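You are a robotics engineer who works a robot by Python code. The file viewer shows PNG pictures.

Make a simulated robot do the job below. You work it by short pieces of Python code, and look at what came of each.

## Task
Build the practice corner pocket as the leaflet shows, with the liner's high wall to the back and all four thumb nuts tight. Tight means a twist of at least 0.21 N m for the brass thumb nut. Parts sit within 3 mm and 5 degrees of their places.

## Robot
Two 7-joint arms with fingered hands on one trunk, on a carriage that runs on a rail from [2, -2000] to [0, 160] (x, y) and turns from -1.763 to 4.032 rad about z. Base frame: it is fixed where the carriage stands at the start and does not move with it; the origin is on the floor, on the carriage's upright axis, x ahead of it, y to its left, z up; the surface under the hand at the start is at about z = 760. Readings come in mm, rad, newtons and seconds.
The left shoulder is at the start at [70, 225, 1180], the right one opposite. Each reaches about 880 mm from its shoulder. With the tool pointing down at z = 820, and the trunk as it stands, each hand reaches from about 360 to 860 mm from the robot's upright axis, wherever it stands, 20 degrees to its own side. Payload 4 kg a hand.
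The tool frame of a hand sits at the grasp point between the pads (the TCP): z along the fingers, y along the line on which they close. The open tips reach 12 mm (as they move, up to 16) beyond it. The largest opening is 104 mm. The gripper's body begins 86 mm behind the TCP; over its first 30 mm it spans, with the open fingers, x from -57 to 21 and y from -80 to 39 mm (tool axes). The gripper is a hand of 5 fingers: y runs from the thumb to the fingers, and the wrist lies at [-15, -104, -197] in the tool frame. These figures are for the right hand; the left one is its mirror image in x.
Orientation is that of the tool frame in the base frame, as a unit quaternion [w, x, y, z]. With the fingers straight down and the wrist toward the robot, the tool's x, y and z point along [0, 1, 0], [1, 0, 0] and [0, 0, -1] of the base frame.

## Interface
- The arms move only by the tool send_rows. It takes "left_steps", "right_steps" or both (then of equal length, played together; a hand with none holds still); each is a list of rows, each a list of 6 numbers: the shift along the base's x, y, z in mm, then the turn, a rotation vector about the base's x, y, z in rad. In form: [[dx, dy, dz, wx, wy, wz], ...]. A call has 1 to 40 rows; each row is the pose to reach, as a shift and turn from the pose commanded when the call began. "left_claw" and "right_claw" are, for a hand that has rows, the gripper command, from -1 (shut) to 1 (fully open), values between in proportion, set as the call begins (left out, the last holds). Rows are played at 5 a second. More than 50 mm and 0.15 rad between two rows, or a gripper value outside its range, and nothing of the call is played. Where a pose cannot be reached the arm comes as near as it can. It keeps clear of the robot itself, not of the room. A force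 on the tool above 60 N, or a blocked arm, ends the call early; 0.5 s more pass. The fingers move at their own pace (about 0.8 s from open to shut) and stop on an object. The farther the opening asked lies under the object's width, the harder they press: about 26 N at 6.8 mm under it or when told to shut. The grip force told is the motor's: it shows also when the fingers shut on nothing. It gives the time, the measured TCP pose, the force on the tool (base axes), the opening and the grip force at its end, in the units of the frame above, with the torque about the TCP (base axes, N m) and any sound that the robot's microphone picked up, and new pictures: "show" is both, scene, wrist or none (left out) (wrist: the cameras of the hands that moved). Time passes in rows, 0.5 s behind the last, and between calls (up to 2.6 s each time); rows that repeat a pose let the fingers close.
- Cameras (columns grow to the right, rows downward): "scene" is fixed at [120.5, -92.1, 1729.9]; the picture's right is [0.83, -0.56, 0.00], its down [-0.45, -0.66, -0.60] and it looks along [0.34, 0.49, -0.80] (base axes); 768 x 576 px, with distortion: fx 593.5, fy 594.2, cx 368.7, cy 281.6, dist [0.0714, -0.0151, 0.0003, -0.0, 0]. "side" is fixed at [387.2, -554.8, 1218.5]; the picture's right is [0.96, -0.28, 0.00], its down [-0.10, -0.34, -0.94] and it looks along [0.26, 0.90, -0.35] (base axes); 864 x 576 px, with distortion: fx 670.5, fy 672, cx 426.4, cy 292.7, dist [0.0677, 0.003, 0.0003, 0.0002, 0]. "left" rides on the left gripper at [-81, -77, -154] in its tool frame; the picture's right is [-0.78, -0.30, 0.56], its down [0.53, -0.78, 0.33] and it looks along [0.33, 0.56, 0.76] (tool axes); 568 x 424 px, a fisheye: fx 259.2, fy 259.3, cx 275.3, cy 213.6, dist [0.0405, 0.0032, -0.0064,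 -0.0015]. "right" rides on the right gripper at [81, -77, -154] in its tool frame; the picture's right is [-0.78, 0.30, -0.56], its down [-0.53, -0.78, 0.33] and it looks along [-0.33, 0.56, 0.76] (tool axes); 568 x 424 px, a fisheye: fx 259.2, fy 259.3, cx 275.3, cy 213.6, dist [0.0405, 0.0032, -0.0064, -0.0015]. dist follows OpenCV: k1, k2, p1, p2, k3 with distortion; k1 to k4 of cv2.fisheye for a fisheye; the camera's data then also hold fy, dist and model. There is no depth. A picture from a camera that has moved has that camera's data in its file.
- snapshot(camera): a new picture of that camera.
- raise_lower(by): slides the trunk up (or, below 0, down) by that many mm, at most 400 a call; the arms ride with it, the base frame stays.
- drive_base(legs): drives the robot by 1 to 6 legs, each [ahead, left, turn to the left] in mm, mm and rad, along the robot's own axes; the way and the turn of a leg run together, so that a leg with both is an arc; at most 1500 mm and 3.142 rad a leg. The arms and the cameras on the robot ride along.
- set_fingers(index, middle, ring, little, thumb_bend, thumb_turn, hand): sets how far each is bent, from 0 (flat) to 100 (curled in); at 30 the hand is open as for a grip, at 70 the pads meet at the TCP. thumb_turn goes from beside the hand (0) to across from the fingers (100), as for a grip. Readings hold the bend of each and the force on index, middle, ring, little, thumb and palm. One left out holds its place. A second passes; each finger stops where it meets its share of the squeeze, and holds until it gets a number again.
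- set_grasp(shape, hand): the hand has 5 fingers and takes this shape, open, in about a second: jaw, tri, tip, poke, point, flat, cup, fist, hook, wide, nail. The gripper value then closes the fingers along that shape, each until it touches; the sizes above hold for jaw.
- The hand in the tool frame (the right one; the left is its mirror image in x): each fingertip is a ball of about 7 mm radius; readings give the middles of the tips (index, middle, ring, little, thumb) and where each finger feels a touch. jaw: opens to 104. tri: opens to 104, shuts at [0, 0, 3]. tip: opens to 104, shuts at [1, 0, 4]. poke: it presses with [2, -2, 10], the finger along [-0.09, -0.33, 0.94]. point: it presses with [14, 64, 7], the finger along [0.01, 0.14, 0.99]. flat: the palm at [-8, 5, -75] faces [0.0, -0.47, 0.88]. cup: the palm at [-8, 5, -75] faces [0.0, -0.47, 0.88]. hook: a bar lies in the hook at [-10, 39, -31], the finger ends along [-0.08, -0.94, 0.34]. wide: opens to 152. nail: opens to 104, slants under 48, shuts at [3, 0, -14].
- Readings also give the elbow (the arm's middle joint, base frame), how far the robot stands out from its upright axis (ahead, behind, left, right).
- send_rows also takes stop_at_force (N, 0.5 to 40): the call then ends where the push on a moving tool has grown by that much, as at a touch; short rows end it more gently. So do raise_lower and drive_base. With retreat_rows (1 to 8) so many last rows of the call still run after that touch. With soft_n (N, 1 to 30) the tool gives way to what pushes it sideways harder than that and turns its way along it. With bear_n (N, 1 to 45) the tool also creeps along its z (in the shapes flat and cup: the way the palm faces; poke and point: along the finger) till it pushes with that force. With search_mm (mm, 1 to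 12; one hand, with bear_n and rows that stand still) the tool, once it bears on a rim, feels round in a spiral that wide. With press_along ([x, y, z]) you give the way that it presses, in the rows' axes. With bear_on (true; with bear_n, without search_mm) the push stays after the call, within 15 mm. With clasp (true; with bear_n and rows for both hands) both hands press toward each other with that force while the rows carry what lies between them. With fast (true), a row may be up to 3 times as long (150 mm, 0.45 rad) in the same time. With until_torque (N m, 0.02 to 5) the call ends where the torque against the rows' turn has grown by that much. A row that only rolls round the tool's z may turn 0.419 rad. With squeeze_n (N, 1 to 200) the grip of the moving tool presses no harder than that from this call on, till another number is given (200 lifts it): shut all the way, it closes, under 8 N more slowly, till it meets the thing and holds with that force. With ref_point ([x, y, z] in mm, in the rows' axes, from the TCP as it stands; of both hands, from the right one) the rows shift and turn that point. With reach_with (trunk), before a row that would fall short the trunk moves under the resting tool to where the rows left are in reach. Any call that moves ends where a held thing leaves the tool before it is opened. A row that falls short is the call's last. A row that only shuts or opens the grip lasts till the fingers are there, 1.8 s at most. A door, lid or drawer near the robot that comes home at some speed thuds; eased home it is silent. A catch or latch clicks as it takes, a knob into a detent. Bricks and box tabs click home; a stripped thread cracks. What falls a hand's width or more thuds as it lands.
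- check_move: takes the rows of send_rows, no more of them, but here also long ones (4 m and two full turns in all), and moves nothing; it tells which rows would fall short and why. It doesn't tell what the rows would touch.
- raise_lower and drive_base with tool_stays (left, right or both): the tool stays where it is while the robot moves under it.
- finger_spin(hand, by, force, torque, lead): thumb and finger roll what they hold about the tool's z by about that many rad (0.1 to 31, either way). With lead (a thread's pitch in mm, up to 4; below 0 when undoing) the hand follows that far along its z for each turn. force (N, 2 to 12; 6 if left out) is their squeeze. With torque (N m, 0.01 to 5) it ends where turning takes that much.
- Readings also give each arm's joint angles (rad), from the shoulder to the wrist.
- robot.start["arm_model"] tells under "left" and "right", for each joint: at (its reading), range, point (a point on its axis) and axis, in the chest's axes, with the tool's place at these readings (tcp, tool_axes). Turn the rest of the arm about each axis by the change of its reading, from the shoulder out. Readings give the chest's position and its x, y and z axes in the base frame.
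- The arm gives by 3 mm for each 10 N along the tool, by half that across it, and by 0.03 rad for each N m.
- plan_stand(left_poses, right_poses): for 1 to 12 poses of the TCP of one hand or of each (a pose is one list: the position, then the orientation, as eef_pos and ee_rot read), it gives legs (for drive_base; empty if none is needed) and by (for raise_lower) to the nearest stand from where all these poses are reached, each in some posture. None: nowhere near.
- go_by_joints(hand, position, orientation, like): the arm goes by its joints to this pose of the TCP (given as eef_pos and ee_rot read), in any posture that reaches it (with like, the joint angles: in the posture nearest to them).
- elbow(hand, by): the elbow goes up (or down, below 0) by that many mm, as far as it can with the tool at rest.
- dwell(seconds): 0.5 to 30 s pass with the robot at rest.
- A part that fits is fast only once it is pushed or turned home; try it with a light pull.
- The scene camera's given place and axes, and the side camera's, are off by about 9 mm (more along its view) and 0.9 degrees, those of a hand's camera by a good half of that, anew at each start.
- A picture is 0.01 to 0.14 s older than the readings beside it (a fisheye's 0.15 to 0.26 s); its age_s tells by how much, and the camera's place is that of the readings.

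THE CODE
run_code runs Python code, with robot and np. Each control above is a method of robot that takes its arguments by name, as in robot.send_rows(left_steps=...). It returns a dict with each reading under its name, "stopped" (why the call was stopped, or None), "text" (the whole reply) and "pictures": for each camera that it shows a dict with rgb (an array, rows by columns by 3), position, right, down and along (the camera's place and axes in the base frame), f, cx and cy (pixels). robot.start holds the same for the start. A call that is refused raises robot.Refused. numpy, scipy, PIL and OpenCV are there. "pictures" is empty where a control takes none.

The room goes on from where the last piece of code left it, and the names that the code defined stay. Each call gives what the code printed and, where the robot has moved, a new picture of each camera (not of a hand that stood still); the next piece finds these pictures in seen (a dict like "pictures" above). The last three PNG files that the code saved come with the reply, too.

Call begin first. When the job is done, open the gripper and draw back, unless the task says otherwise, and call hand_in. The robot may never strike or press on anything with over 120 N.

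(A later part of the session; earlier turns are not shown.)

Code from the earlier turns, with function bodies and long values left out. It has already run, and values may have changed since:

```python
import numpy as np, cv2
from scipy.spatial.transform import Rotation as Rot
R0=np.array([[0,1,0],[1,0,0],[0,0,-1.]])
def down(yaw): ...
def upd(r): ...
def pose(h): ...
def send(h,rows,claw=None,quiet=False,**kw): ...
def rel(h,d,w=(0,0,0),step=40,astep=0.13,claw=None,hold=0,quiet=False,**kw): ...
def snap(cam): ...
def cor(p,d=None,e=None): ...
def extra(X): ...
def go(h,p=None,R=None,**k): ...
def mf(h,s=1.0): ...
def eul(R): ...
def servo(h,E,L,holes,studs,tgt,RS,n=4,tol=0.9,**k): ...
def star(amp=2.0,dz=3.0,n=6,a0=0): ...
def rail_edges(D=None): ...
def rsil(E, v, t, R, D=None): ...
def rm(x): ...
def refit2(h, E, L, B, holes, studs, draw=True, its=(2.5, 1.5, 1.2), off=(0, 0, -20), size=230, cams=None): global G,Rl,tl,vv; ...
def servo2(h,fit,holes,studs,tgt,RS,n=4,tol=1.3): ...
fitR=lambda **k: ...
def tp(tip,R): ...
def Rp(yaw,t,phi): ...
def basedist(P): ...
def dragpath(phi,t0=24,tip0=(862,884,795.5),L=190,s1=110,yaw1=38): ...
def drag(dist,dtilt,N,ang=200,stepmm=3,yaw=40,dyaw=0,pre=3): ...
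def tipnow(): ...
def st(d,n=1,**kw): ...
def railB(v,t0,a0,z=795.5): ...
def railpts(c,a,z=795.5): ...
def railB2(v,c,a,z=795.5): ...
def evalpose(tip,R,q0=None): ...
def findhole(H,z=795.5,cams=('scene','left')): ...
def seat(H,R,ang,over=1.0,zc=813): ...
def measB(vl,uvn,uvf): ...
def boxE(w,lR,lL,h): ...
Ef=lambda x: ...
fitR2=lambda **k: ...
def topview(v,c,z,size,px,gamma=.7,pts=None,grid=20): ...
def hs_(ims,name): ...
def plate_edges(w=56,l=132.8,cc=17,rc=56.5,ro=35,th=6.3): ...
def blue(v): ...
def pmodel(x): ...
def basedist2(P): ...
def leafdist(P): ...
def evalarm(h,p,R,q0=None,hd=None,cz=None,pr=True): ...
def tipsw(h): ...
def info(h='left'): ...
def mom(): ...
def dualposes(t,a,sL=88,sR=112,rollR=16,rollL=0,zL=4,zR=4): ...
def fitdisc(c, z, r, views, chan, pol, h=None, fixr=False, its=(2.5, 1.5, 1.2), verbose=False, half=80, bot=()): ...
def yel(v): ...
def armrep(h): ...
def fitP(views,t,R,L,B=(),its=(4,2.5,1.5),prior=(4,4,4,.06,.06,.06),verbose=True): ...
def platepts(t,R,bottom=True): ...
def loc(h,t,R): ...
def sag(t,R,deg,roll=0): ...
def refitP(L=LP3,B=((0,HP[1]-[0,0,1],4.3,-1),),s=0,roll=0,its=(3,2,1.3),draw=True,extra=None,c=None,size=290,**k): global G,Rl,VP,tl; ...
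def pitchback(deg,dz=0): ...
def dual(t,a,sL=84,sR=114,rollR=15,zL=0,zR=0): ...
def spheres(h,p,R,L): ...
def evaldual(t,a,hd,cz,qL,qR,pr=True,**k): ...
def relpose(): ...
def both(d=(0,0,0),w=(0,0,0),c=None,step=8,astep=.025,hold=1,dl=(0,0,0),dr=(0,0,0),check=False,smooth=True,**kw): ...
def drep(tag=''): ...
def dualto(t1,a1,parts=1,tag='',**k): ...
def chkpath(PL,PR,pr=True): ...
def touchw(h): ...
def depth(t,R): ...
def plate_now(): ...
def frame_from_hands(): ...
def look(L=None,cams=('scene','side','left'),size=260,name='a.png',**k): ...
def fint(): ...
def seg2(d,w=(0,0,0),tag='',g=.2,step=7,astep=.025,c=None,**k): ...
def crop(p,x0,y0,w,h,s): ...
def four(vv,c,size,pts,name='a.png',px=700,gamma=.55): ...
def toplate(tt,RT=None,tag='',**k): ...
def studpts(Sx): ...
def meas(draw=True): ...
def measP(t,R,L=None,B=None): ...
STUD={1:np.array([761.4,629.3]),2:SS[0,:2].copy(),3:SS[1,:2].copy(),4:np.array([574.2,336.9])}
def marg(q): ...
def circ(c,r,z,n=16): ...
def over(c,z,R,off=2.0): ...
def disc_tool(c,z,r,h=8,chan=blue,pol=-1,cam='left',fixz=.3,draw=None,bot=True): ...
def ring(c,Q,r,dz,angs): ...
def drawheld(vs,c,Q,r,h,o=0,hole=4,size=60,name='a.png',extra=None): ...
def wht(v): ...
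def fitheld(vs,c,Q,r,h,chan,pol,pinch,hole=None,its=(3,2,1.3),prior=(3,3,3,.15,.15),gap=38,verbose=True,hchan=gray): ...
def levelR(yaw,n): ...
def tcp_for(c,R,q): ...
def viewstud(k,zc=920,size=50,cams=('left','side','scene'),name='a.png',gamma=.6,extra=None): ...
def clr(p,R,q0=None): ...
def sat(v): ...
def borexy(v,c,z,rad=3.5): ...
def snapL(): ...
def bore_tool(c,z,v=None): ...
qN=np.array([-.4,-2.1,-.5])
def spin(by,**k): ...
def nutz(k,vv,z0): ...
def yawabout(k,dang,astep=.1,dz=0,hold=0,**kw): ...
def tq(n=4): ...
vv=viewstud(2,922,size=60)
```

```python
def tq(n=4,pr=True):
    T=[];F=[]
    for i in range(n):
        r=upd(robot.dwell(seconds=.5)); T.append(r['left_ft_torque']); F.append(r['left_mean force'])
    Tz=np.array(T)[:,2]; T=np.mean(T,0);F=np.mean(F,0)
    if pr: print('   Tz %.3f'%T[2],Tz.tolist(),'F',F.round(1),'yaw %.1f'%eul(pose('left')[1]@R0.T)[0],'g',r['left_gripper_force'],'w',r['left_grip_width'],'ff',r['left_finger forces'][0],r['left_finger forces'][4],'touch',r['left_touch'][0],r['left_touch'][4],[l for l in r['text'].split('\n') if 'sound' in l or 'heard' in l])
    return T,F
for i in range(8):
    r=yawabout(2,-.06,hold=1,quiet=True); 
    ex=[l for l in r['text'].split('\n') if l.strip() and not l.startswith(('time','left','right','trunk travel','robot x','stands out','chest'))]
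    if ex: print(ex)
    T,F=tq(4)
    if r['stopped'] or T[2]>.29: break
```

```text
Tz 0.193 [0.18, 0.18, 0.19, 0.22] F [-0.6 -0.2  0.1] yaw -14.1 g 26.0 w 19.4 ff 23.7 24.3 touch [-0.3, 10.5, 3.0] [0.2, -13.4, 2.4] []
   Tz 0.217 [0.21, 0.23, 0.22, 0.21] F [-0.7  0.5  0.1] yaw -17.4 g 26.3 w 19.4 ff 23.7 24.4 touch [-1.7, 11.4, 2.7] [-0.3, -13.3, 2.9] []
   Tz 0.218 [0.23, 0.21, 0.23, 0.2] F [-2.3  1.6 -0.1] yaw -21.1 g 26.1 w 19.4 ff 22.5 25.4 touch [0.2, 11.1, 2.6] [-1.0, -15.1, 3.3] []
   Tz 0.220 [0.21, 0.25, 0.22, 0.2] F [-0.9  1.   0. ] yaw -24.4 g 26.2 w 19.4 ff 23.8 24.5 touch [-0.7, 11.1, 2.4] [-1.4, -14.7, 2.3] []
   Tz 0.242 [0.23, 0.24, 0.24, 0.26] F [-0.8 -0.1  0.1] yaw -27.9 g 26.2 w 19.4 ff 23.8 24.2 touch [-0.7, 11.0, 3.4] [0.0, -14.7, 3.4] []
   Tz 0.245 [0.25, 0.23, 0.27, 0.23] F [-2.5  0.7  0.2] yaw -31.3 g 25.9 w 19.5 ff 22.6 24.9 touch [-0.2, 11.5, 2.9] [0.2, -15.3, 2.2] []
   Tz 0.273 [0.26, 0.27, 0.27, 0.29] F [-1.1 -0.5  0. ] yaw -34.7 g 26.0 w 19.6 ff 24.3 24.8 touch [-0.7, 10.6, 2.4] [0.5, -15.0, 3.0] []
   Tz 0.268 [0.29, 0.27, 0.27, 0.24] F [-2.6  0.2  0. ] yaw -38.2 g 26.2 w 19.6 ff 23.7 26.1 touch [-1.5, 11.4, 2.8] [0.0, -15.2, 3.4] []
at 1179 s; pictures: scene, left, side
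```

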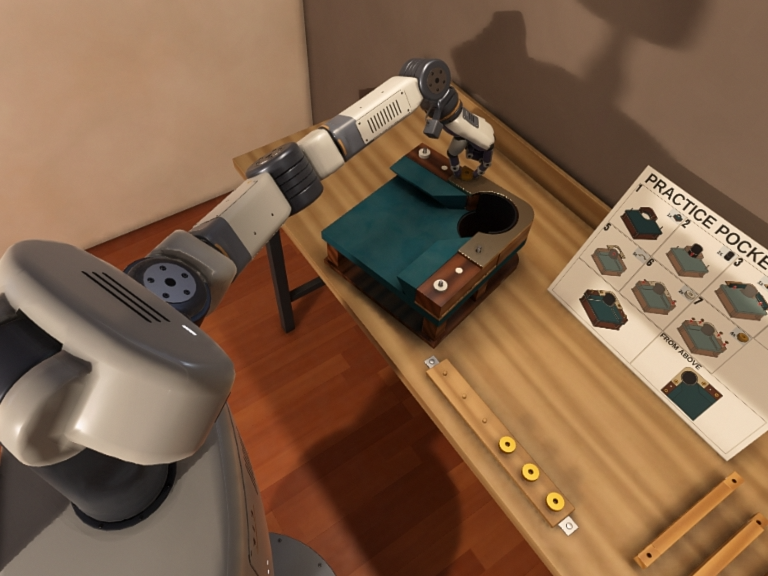

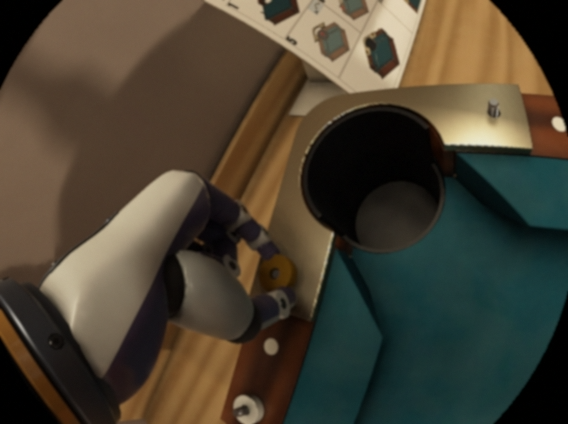

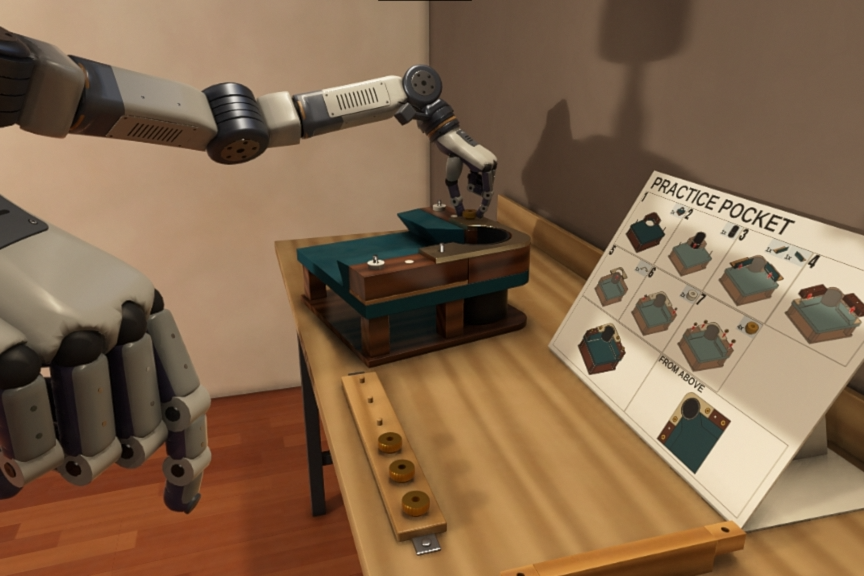

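```python
r=yawabout(2,-.11,astep=.04,hold=1,quiet=True); T,F=tq(6)
r=send('left',[[0]*6]*3,claw=-.15,squeeze_n=200); T,F=tq(3)
r=rel('left',[0,0,45],step=10,hold=1)
vv=viewstud(2,920,size=50); nutz(2,vv,923.5)
TQ={2:.29}
```

```text
Tz 0.268 [0.29, 0.25, 0.3, 0.26, 0.25, 0.26] F [-2.4 -0.6 -0. ] yaw -44.5 g 26.9 w 19.4 ff 24.9 26.3 touch [-1.0, 10.7, 3.1] [-0.3, -14.6, 2.7] []
t=1185.0 left p=[786.5 521.8 923. ] yaw,ry,rx=[-44.97  -0.32  -0.13] F=[-0.4  0.4  0. ] T=[ 0.01 -0.01  0.01] w=45.7 g=0.0 ff=[0.0, 0.0, 0.1, 0.0, 0.1, 0.0] stop=None
   > left joints allow a turn about the tool's z of: [0.0, -2.443]
Traceback (most recent call last):
  File "code236", line 2, in <module>
    r=send('left',[[0]*6]*3,claw=-.15,squeeze_n=200); T,F=tq(3)
                                                          ~~^^^
  File "code235", line 6, in tq
    if pr: print('   Tz %.3f'%T[2],Tz.tolist(),'F',F.round(1),'yaw %.1f'%eul(pose('left')[1]@R0.T)[0],'g',r['left_gripper_force'],'w',r['left_grip_width'],'ff',r['left_finger forces'][0],r['left_finger forces'][4],'touch',r['left_touch'][0],r['left_touch'][4],[l for l in r['text'].split('\n') if 'sound' in l or 'heard' in l])
                                                                                                                                                                                                                              ~^^^^^^^^^^^^^^
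KeyError: 'left_touch'
at 1187 s; pictures: scene, left, side
```

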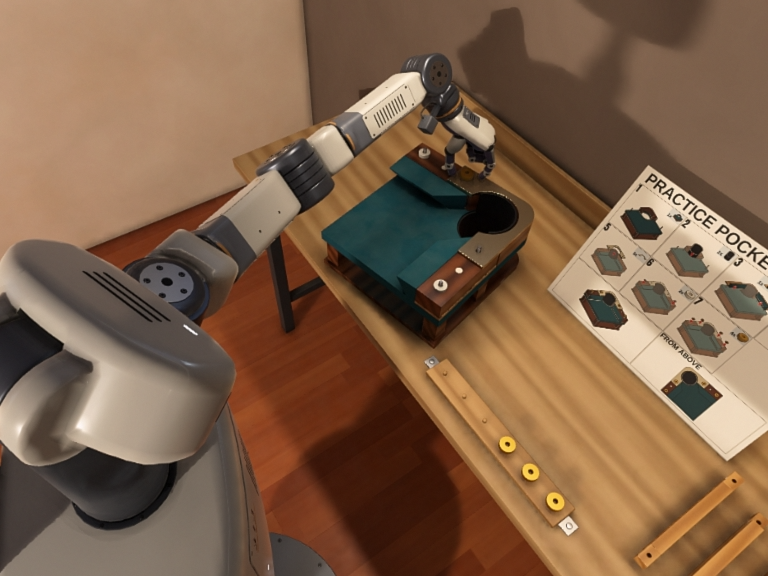

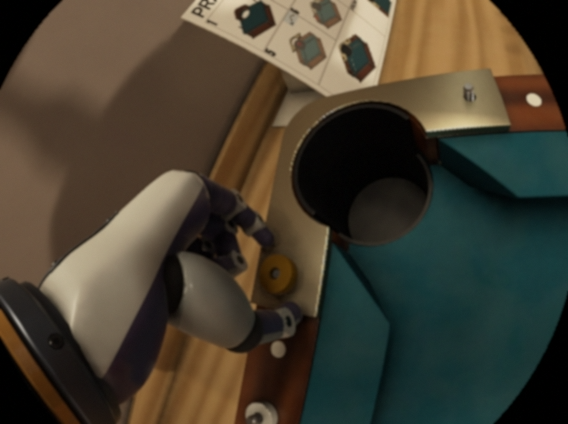

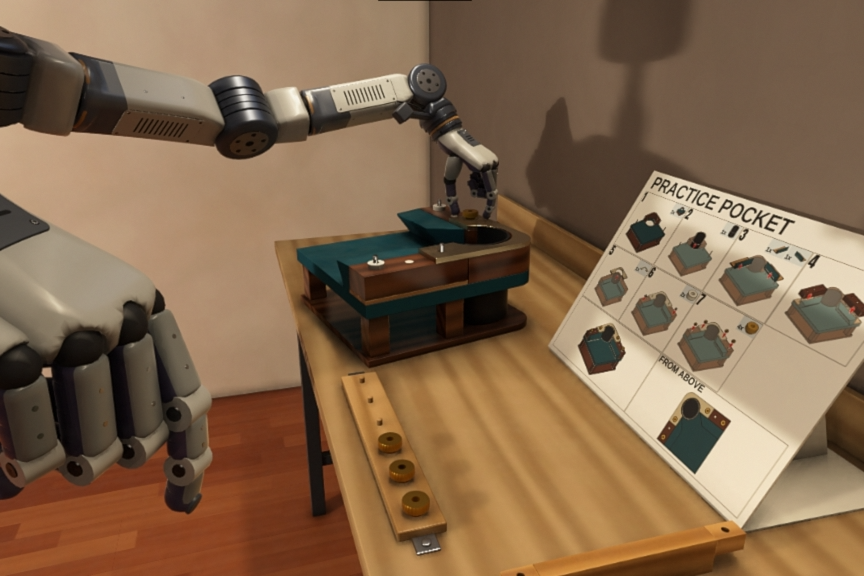

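```python
def tq(n=4,pr=True):
    T=[];F=[]
    for i in range(n):
        r=upd(robot.dwell(seconds=.5)); T.append(r['left_ft_torque']); F.append(r['left_mean force'])
    Tz=np.array(T)[:,2]; T=np.mean(T,0);F=np.mean(F,0); tc=r.get('left_touch',[None]*5)
    if pr: print('   Tz %.3f'%T[2],Tz.tolist(),'F',F.round(1),'yaw %.1f'%eul(pose('left')[1]@R0.T)[0],'g',r['left_gripper_force'],'w',r['left_grip_width'],'touch',tc[0],tc[4],extra(r))
    return T,F
def extra(r): return [l for l in r['text'].split('\n') if l.strip() and not l.startswith(('time','left','right','trunk travel','robot x','stands out','chest'))]
T,F=tq(4)
r=rel('left',[-5,0,55],step=10,hold=1)
vv=viewstud(2,920,size=50); nutz(2,vv,923.5)
TQ={2:.27}
def tcpavg():
    v=snapL(); return (v['p']+pose('left')[0])/2,v
def goto_nut(y):
    c=np.array([530.,y]); Rn=down(-20)
    go('left',[545,y+30,978],Rn,step=35,quiet=True)
    go('left',[c[0]+1.2,c[1]-.4,805],Rn,step=25,hold=2,claw=-.15,quiet=True); armrep('left')
    pa,v=tcpavg(); P_,q,v=bore_tool(c,786.7,v)
    return c,pa
c,pa=goto_nut(80); print(pa)
```

```text
Tz 0.007 [0.02, 0.01, 0.0, 0.0] F [-0.  -0.  -0.2] yaw -45.0 g 0.1 w 45.7 touch None None []
t=1190.3 left p=[781.9 521.9 977.9] yaw,ry,rx=[-44.97  -0.32  -0.13] F=[0.3 0.6 0.8] T=[0.01 0.03 0.  ] w=45.7 g=0.0 ff=[0.0, 0.1, 0.0, 0.1, 0.0, 0.1] stop=None
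   > left joints allow a turn about the tool's z of: [0.175, -2.443]
left right dir [ 0.1 -1. ]
side right dir [ 0.94 -0.34]
scene right dir [ 0.68 -0.73]
  nut top ['side z=923.6 (0.19 px)', 'scene z=923.9 (0.04 px)']
   q [0.733, 0.527, -1.087, 1.911, 0.332, -1.456, 1.065] elbow [381.4, 438.1, 952.7] arm-base 151 chest [   0.1  158.9 1171.3]
  bore [530.1  78.3 786.7] in tool [ 0.  -1.2 19.4] tcp [531.2  77.8 806.1]
[531.1   78.01 806.35]
at 1196 s; pictures: scene, left, side, a.png
```

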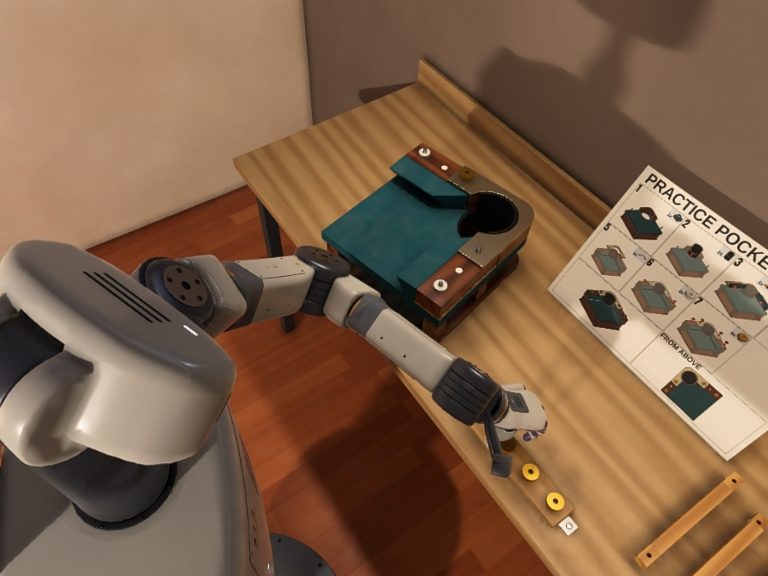

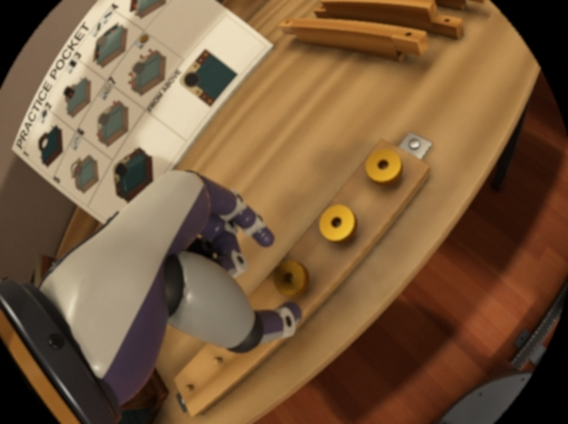

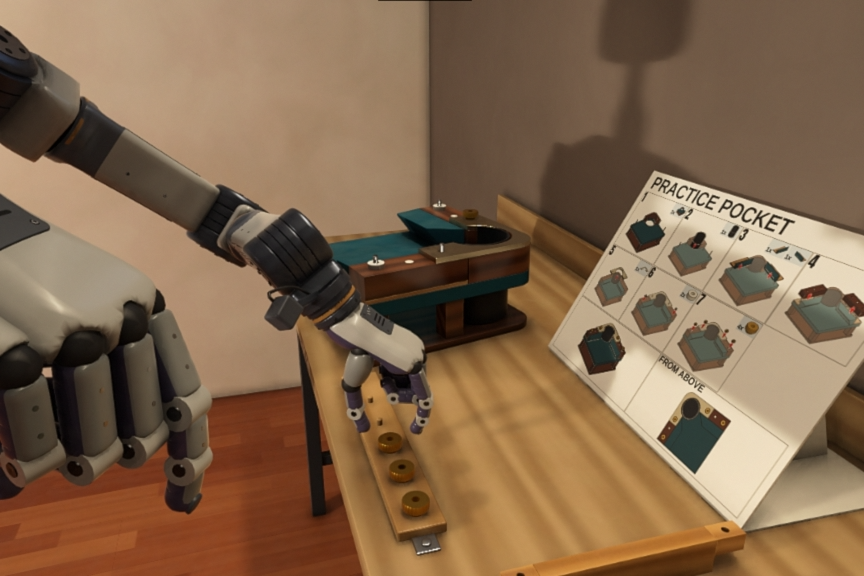

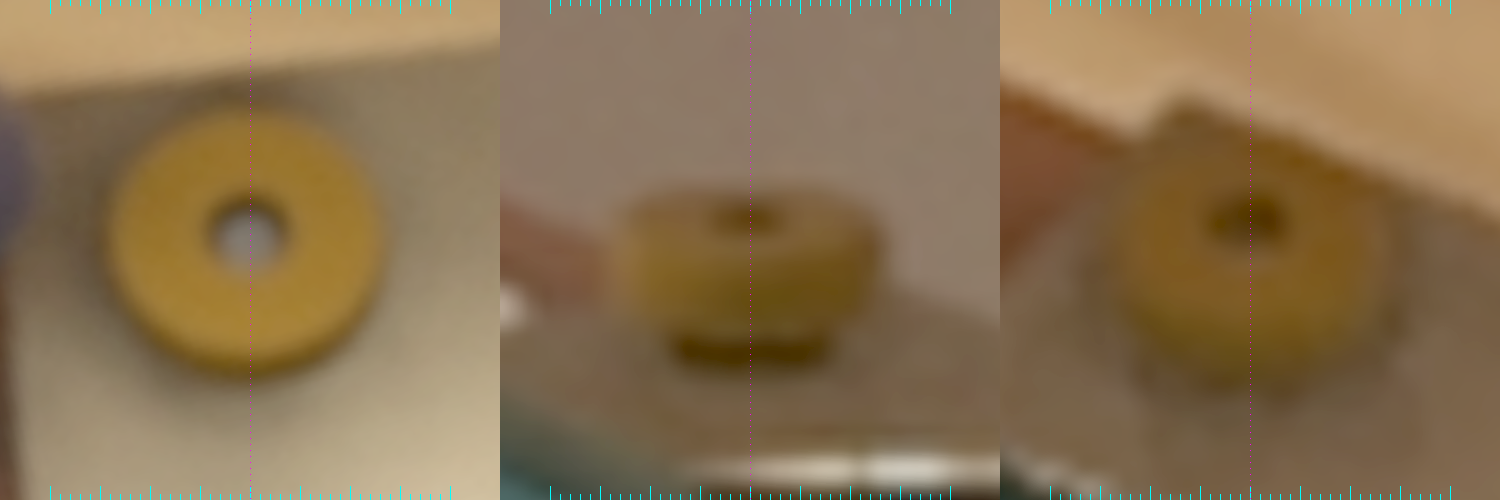

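```python
def take_nut(c,pa,q):
    R=pose('left')[1]; d=R@np.array([q[0]-0,q[1]+1.6,0]); d[2]=786.3-pa[2]; print('move',d)
    r=rel('left',d,step=4,hold=2,stop_at_force=3,quiet=True); assert not r['stopped']
    P_,q,v=bore_tool(c,786.7)
    assert abs(q[0])<2.2 and abs(q[1]+1.6)<2.5
    r=send('left',[[0]*6]*6,claw=-1,squeeze_n=8); info('left')
    r=rel('left',[0,0,12],step=3,hold=0,quiet=True); r=rel('left',[0,0,25],step=8,hold=2); info('left')
    v=snapL(); cw=v['p']+v['R']@qN; P_,q,v=bore_tool(cw,cw[2],v)
    vv=[v]+[cor(snap(k)) for k in('side','scene')]; drawheld(vv,cw,np.eye(3),13.3,10.5,size=70); return q
P_,q,v=bore_tool(c,786.7)
q2=take_nut(c,pa,q)
```

```text
bore [530.1  78.3 786.7] in tool [-0.  -1.2 19.4] tcp [531.2  77.8 806.1]
move [  0.4   -0.16 -20.05]
  bore [529.4  79.7 786.7] in tool [ 0.5 -2.6 -1.6] tcp [531.7  78.4 785.1]
t=1200.5 left p=[531.2  78.6 784.4] yaw,ry,rx=[-19.95   0.19   0.13] F=[ 0.1 -0.9 -0.5] T=[-0.01 -0.01  0.  ] w=23.4 g=7.8 ff=[6.2, 0.0, 0.0, 0.1, 6.3, 0.0] stop=None
   > left joints allow a turn about the tool's z of: [3.84, -1.92]
   tips [-0.2, 15.5, 3.6] [0.3, -20.4, 3.5] touch [[0.3, 11.5, 2.3], [0.0, -15.5, 2.9]]
t=1203.1 left p=[530.9  79.6 824. ] yaw,ry,rx=[-19.95   0.19   0.13] F=[-0.1  0.3 -0.4] T=[ 0.02  0.   -0.05] w=23.3 g=8.0 ff=[6.3, 0.0, 0.1, 0.0, 6.2, 0.1] stop=None
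   > left joints allow a turn about the tool's z of: [3.84, -0.698]
   tips [-0.2, 15.5, 3.6] [0.3, -20.4, 3.5] touch [[-0.1, 11.2, 3.0], [-0.4, -15.7, 3.0]]
  bore [530.6  77.7 823.8] in tool [ 0.2 -1.4 -0.5] tcp [531.9  77.1 823.3]
at 1203 s; pictures: scene, left, side, a.png
```

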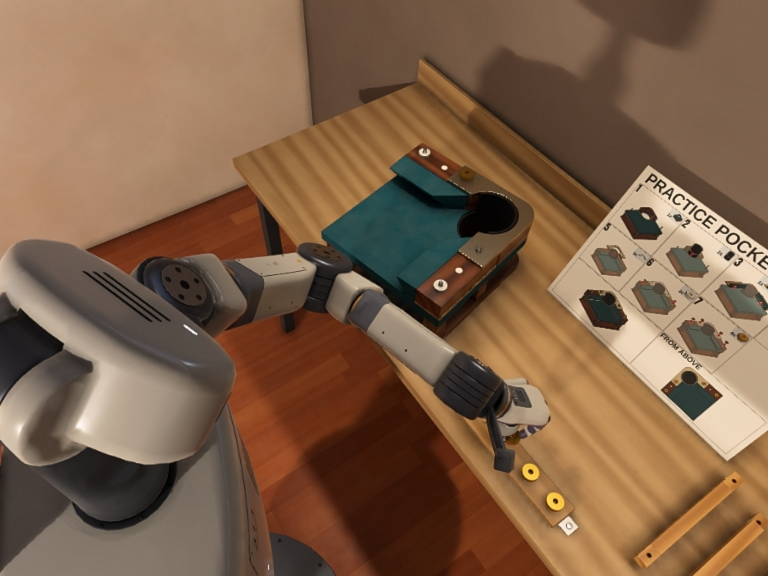

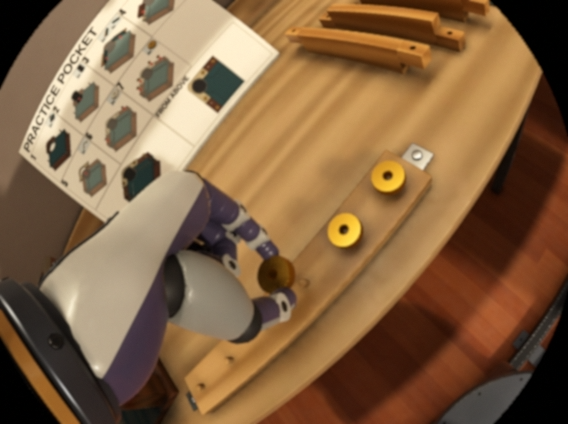

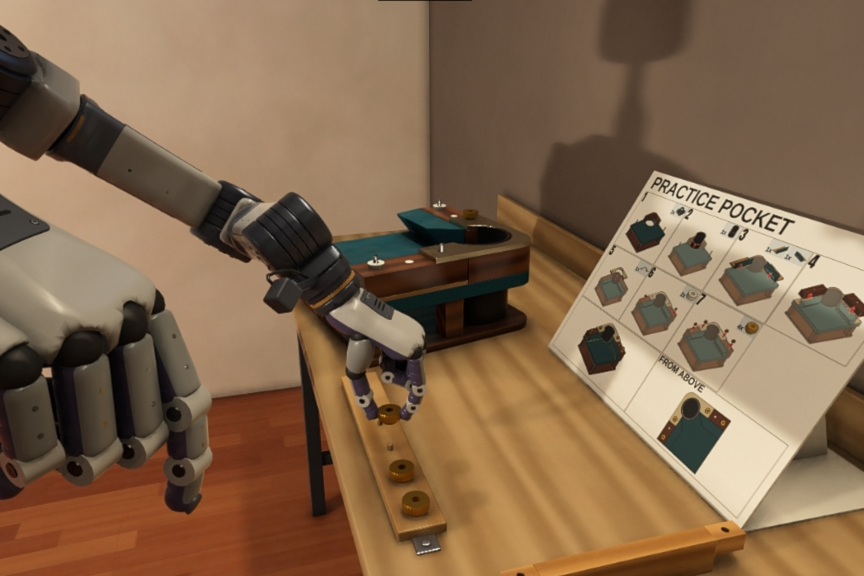

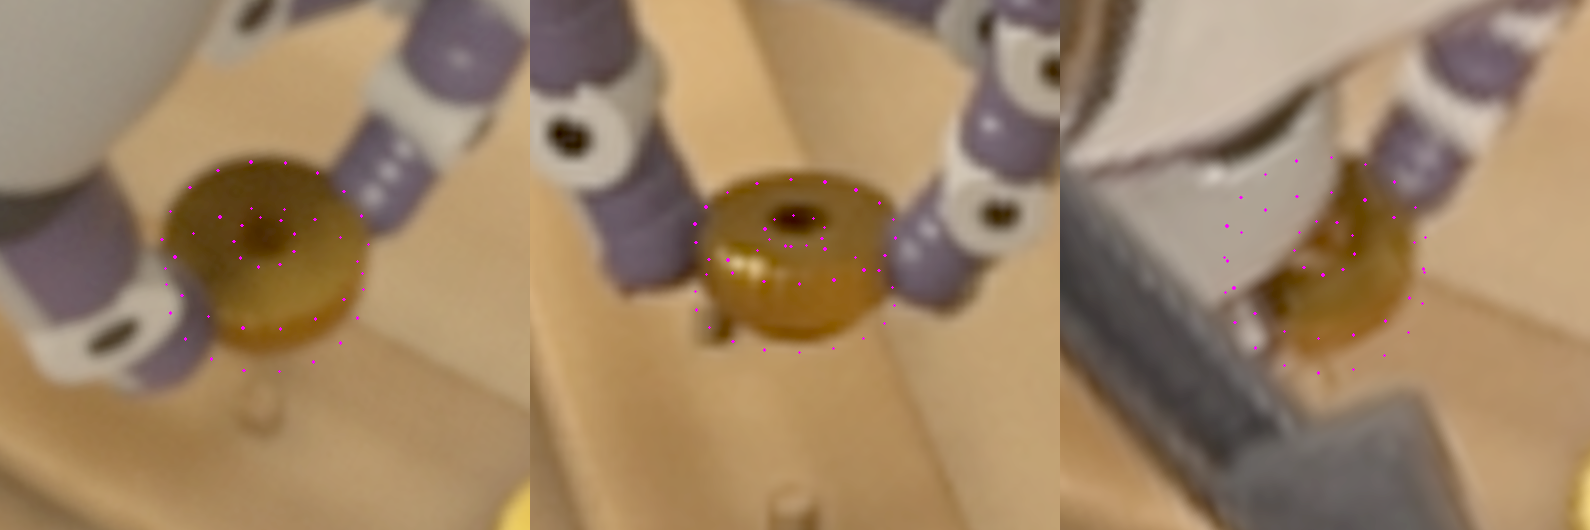

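```python
def hover(k,yaw,q):
    RS=down(yaw); p=pose('left')[0]
    go('left',[p[0]+10,p[1]+30,978],pose('left')[1],step=30,quiet=True)
    go('left',tcp_for(np.r_[STUD[k],975],RS,q),RS,step=30,quiet=True)
    go('left',tcp_for(np.r_[STUD[k],942],RS,q),RS,step=10,hold=2); armrep('left'); info('left')
    return viewstud(k,924,size=50)
vv=hover(3,-42,np.array([0,-2,-1.5]))
```

```text
t=1208.6 left p=[682.3 357.7 939.2] yaw,ry,rx=[-42.1    0.16   0.2 ] F=[ 0.4  0.2 -0.1] T=[0.01 0.03 0.02] w=23.3 g=7.5 ff=[6.3, 0.0, 0.0, 0.0, 6.3, 0.0] stop=None
   > left joints allow a turn about the tool's z of: [2.443, -3.316]
   q [0.766, 1.08, -0.564, 1.595, 1.311, -1.192, -0.155] elbow [346.4, 593.9, 1063.1] arm-base 223 chest [   1.3  158.9 1173.1]
   tips [-0.2, 15.5, 3.6] [0.3, -20.4, 3.5] touch [[0.3, 11.4, 2.9], [-0.6, -14.7, 3.1]]
left right dir [ 0.18 -0.98]
side right dir [ 0.95 -0.3 ]
scene right dir [ 0.63 -0.77]
at 1209 s; pictures: scene, left, side, a.png
```

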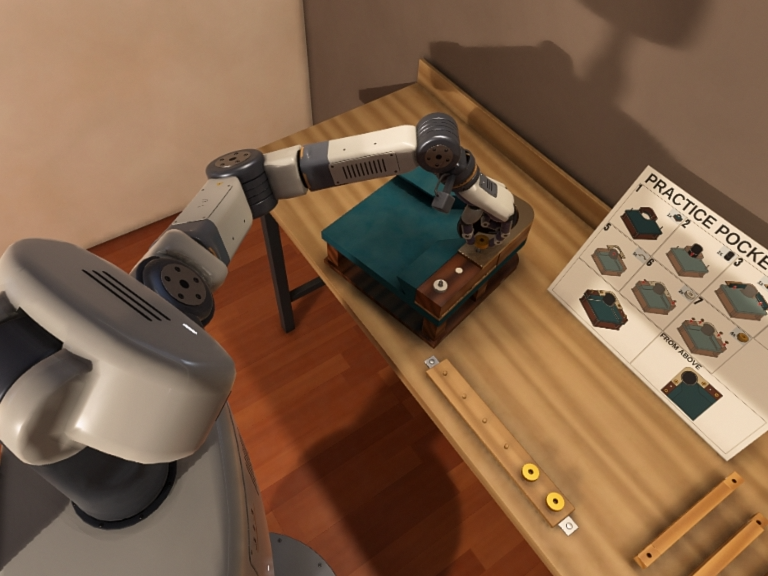

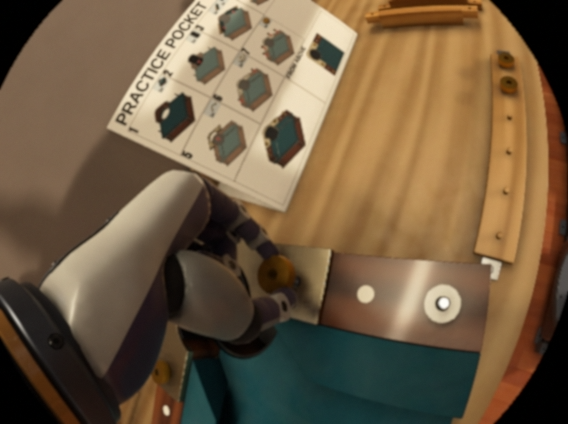

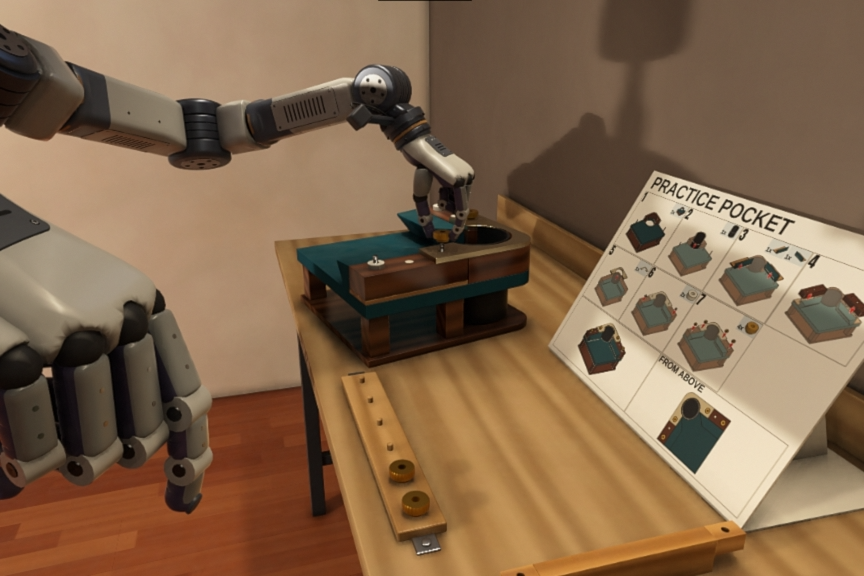

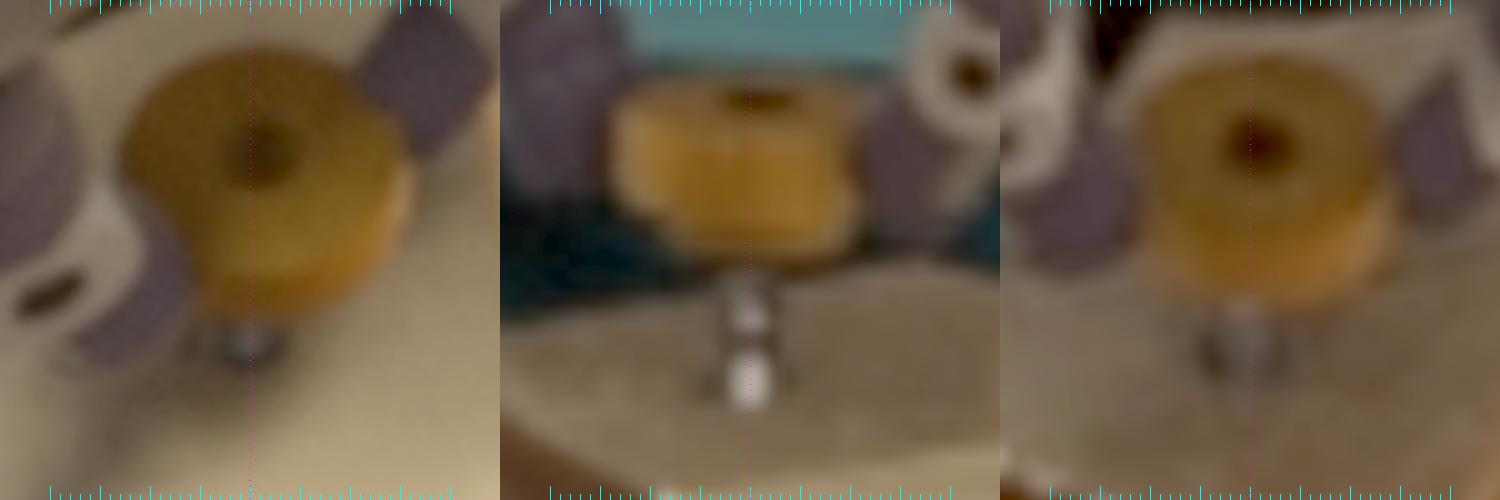

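```python
r=rel('left',[-.45,1.75,-3],step=2,hold=2)
vv=viewstud(3,922,size=50)
```

```text
t=1209.5 left p=[682.9 361.1 937.4] yaw,ry,rx=[-42.1    0.16   0.2 ] F=[-0.3  0.  -0.4] T=[-0.02  0.02  0.04] w=23.3 g=7.9 ff=[6.2, 0.0, 0.0, 0.0, 6.2, 0.1] stop=None
   > left joints allow a turn about the tool's z of: [2.443, -3.316]
left right dir [ 0.16 -0.99]
side right dir [ 0.95 -0.3 ]
scene right dir [ 0.63 -0.77]
at 1210 s; pictures: scene, side, a.png
```

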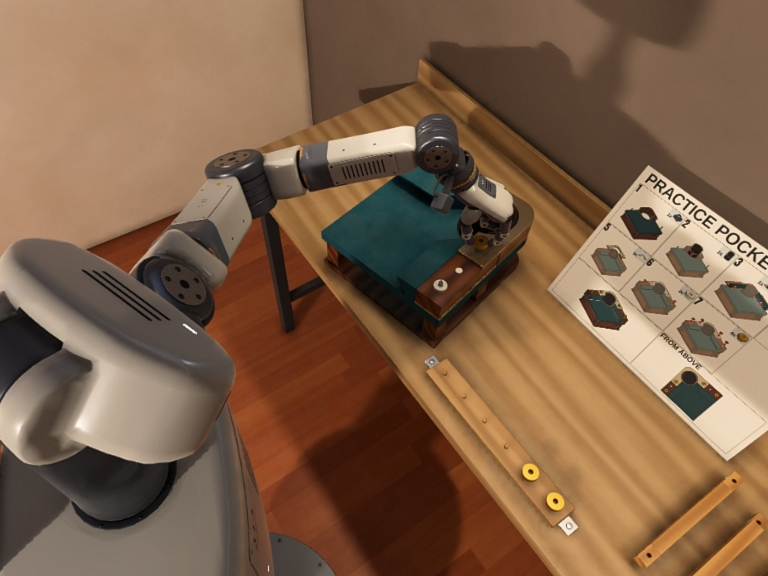

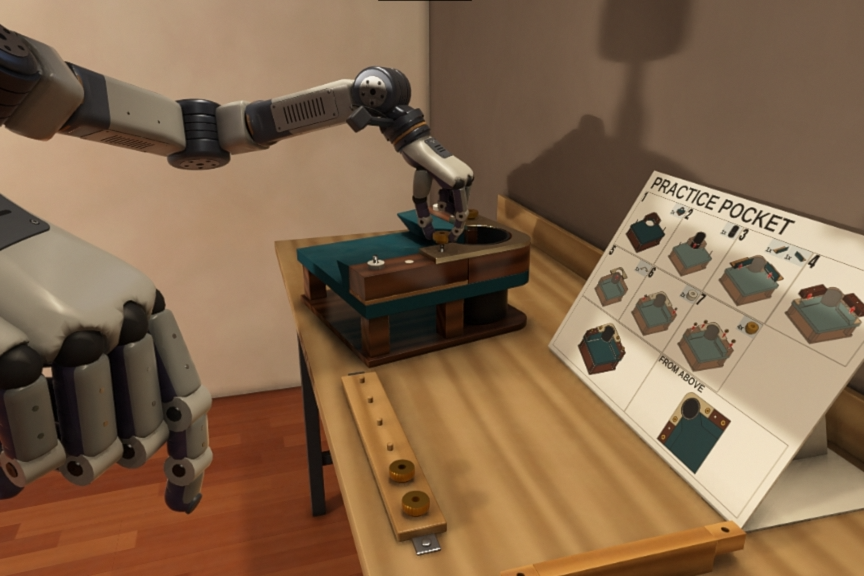

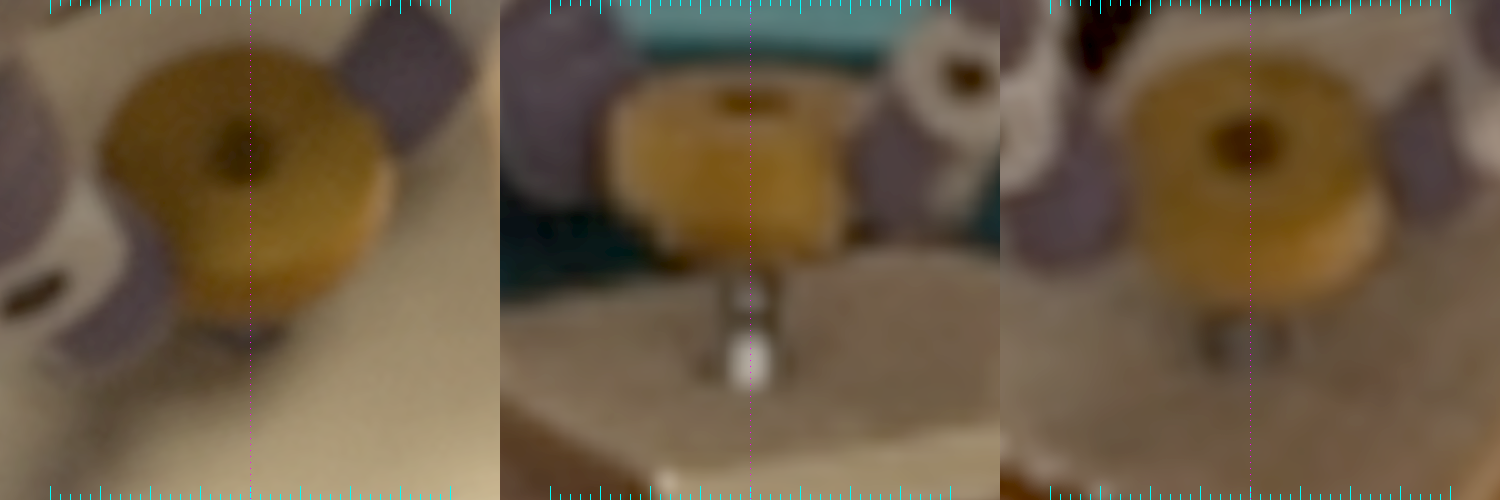

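```python
r=rel('left',[-.2,0,-13],step=.8,hold=1,stop_at_force=2.2); info('left'); mf('left',.6)
vv=viewstud(3,922,size=50); nutz(3,vv,928.5)
```

```text
t=1212.4 left p=[681.6 360.5 929.8] yaw,ry,rx=[-42.1    0.16   0.2 ] F=[-0.7  0.2 -0.8] T=[-0.04 -0.02 -0.01] w=22.3 g=8.1 ff=[6.2, 0.1, 0.0, 0.0, 7.0, 0.0] stop=stopped in row 12 (left hand): the force on the tool changed by as much as was asked; the commanded pose now lies on the row's line, as far along as the tool got
   > left joints allow a turn about the tool's z of: [2.443, -3.316]
   > stopped in row 12 (left hand): the force on the tool changed by as much as was asked; the commanded pose now lies on the row's line, as far along as the tool got
   tips [0.6, 16.6, 4.4] [0.3, -20.4, 3.5] touch [[0.2, 11.6, 4.4], [-0.5, -14.8, 2.8]]
  mean F [-0.79, -0.29, -0.75] T [0.03, -0.03, -0.02] p [681.7, 360.5, 929.8]
left right dir [ 0.16 -0.99]
side right dir [ 0.95 -0.3 ]
scene right dir [ 0.63 -0.77]
  nut top ['side z=928.3 (0.23 px)', 'scene z=927.9 (0.03 px)']
at 1213 s; pictures: scene, left, side, a.png
```

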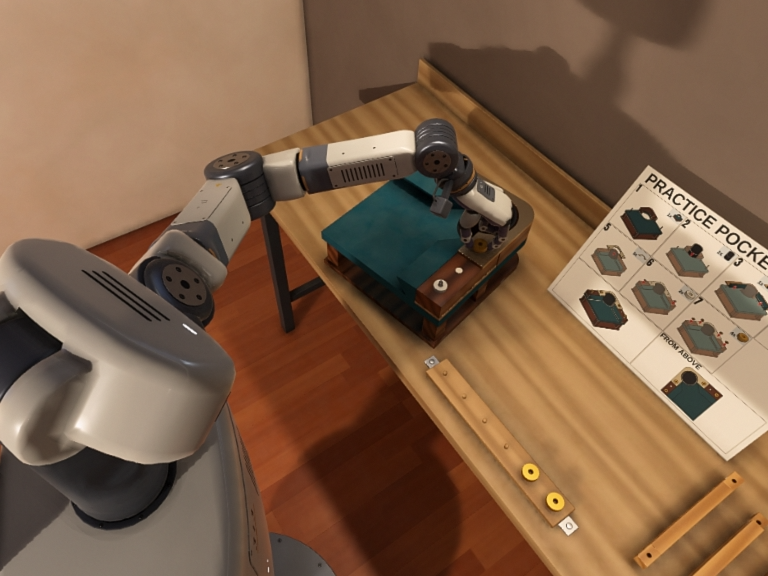

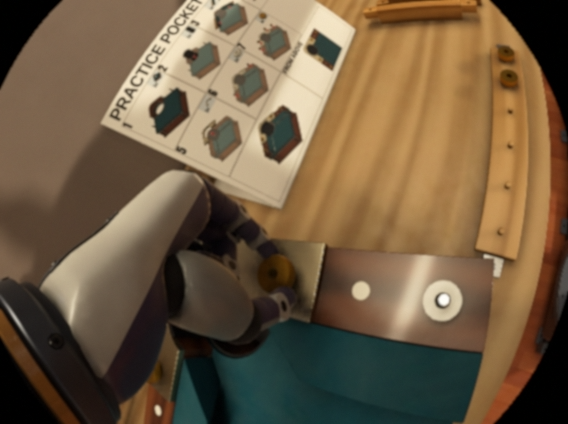

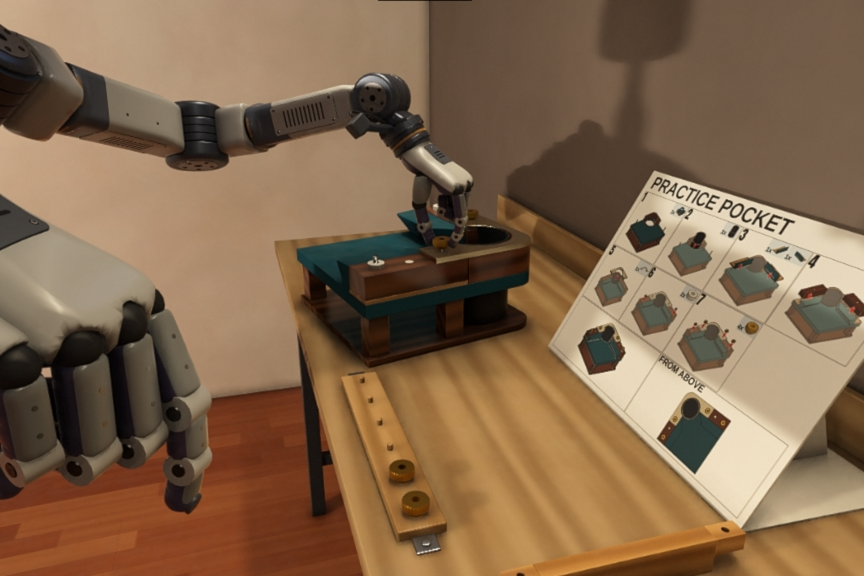

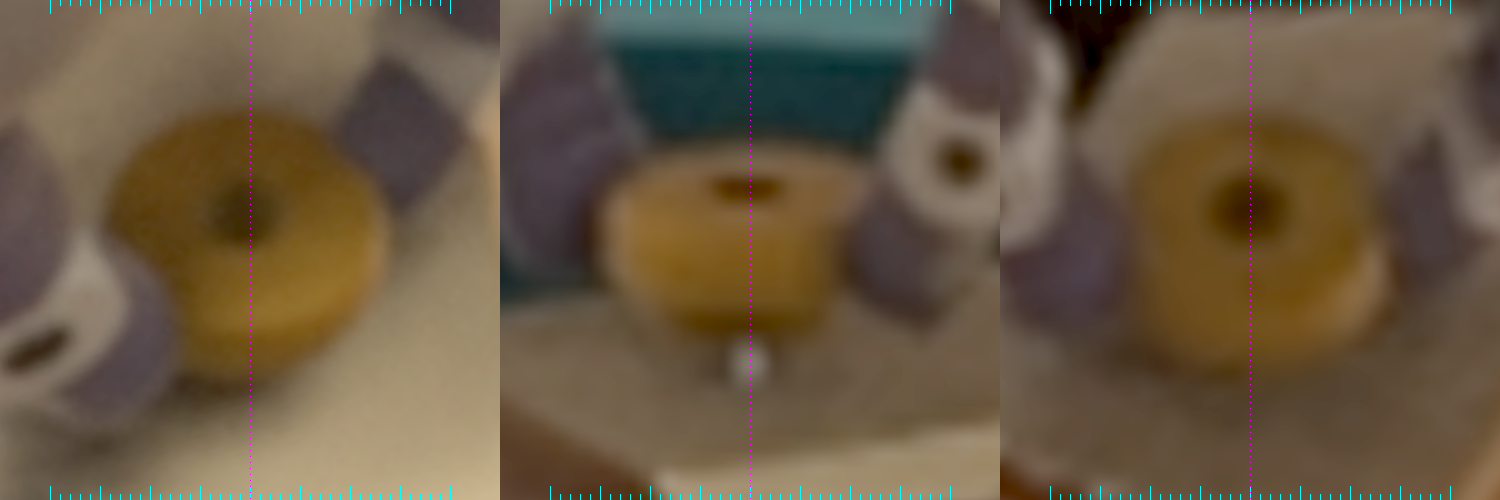

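```python
r=send('left',[[0]*6]*4,bear_n=2.5)
r=spin(6.3,lead=1.4,torque=.15,force=6)
vv=viewstud(3,922,size=50); nutz(3,vv,927)
```

```text
t=1213.9 left p=[680.3 359.8 928. ] yaw,ry,rx=[-42.2   -0.03   0.36] F=[-1.6  0.7  2.1] T=[-0.02  0.02 -0.01] w=22.2 g=7.7 ff=[6.6, 0.0, 0.0, 0.0, 7.1, 0.0] stop=None
   > left joints allow a turn about the tool's z of: [2.443, -3.316]
t=1236.4 left p=[681.2 359.5 924.2] yaw,ry,rx=[-42.2    0.21   0.09] F=[ 0.  -0.8 -0.4] T=[-0.01  0.   -0.01] w=31.6 g=0.0 ff=[0.0, 0.0, 0.1, 0.1, 0.0, 0.0] stop=None
   > fingers rolled: 6.283
   > strokes: 11
left right dir [ 0.15 -0.99]
side right dir [ 0.95 -0.3 ]
scene right dir [ 0.63 -0.77]
  nut top ['side z=926.8 (0.15 px)', 'scene z=926.5 (0.05 px)']
at 1236 s; pictures: scene, left, side, a.png
```

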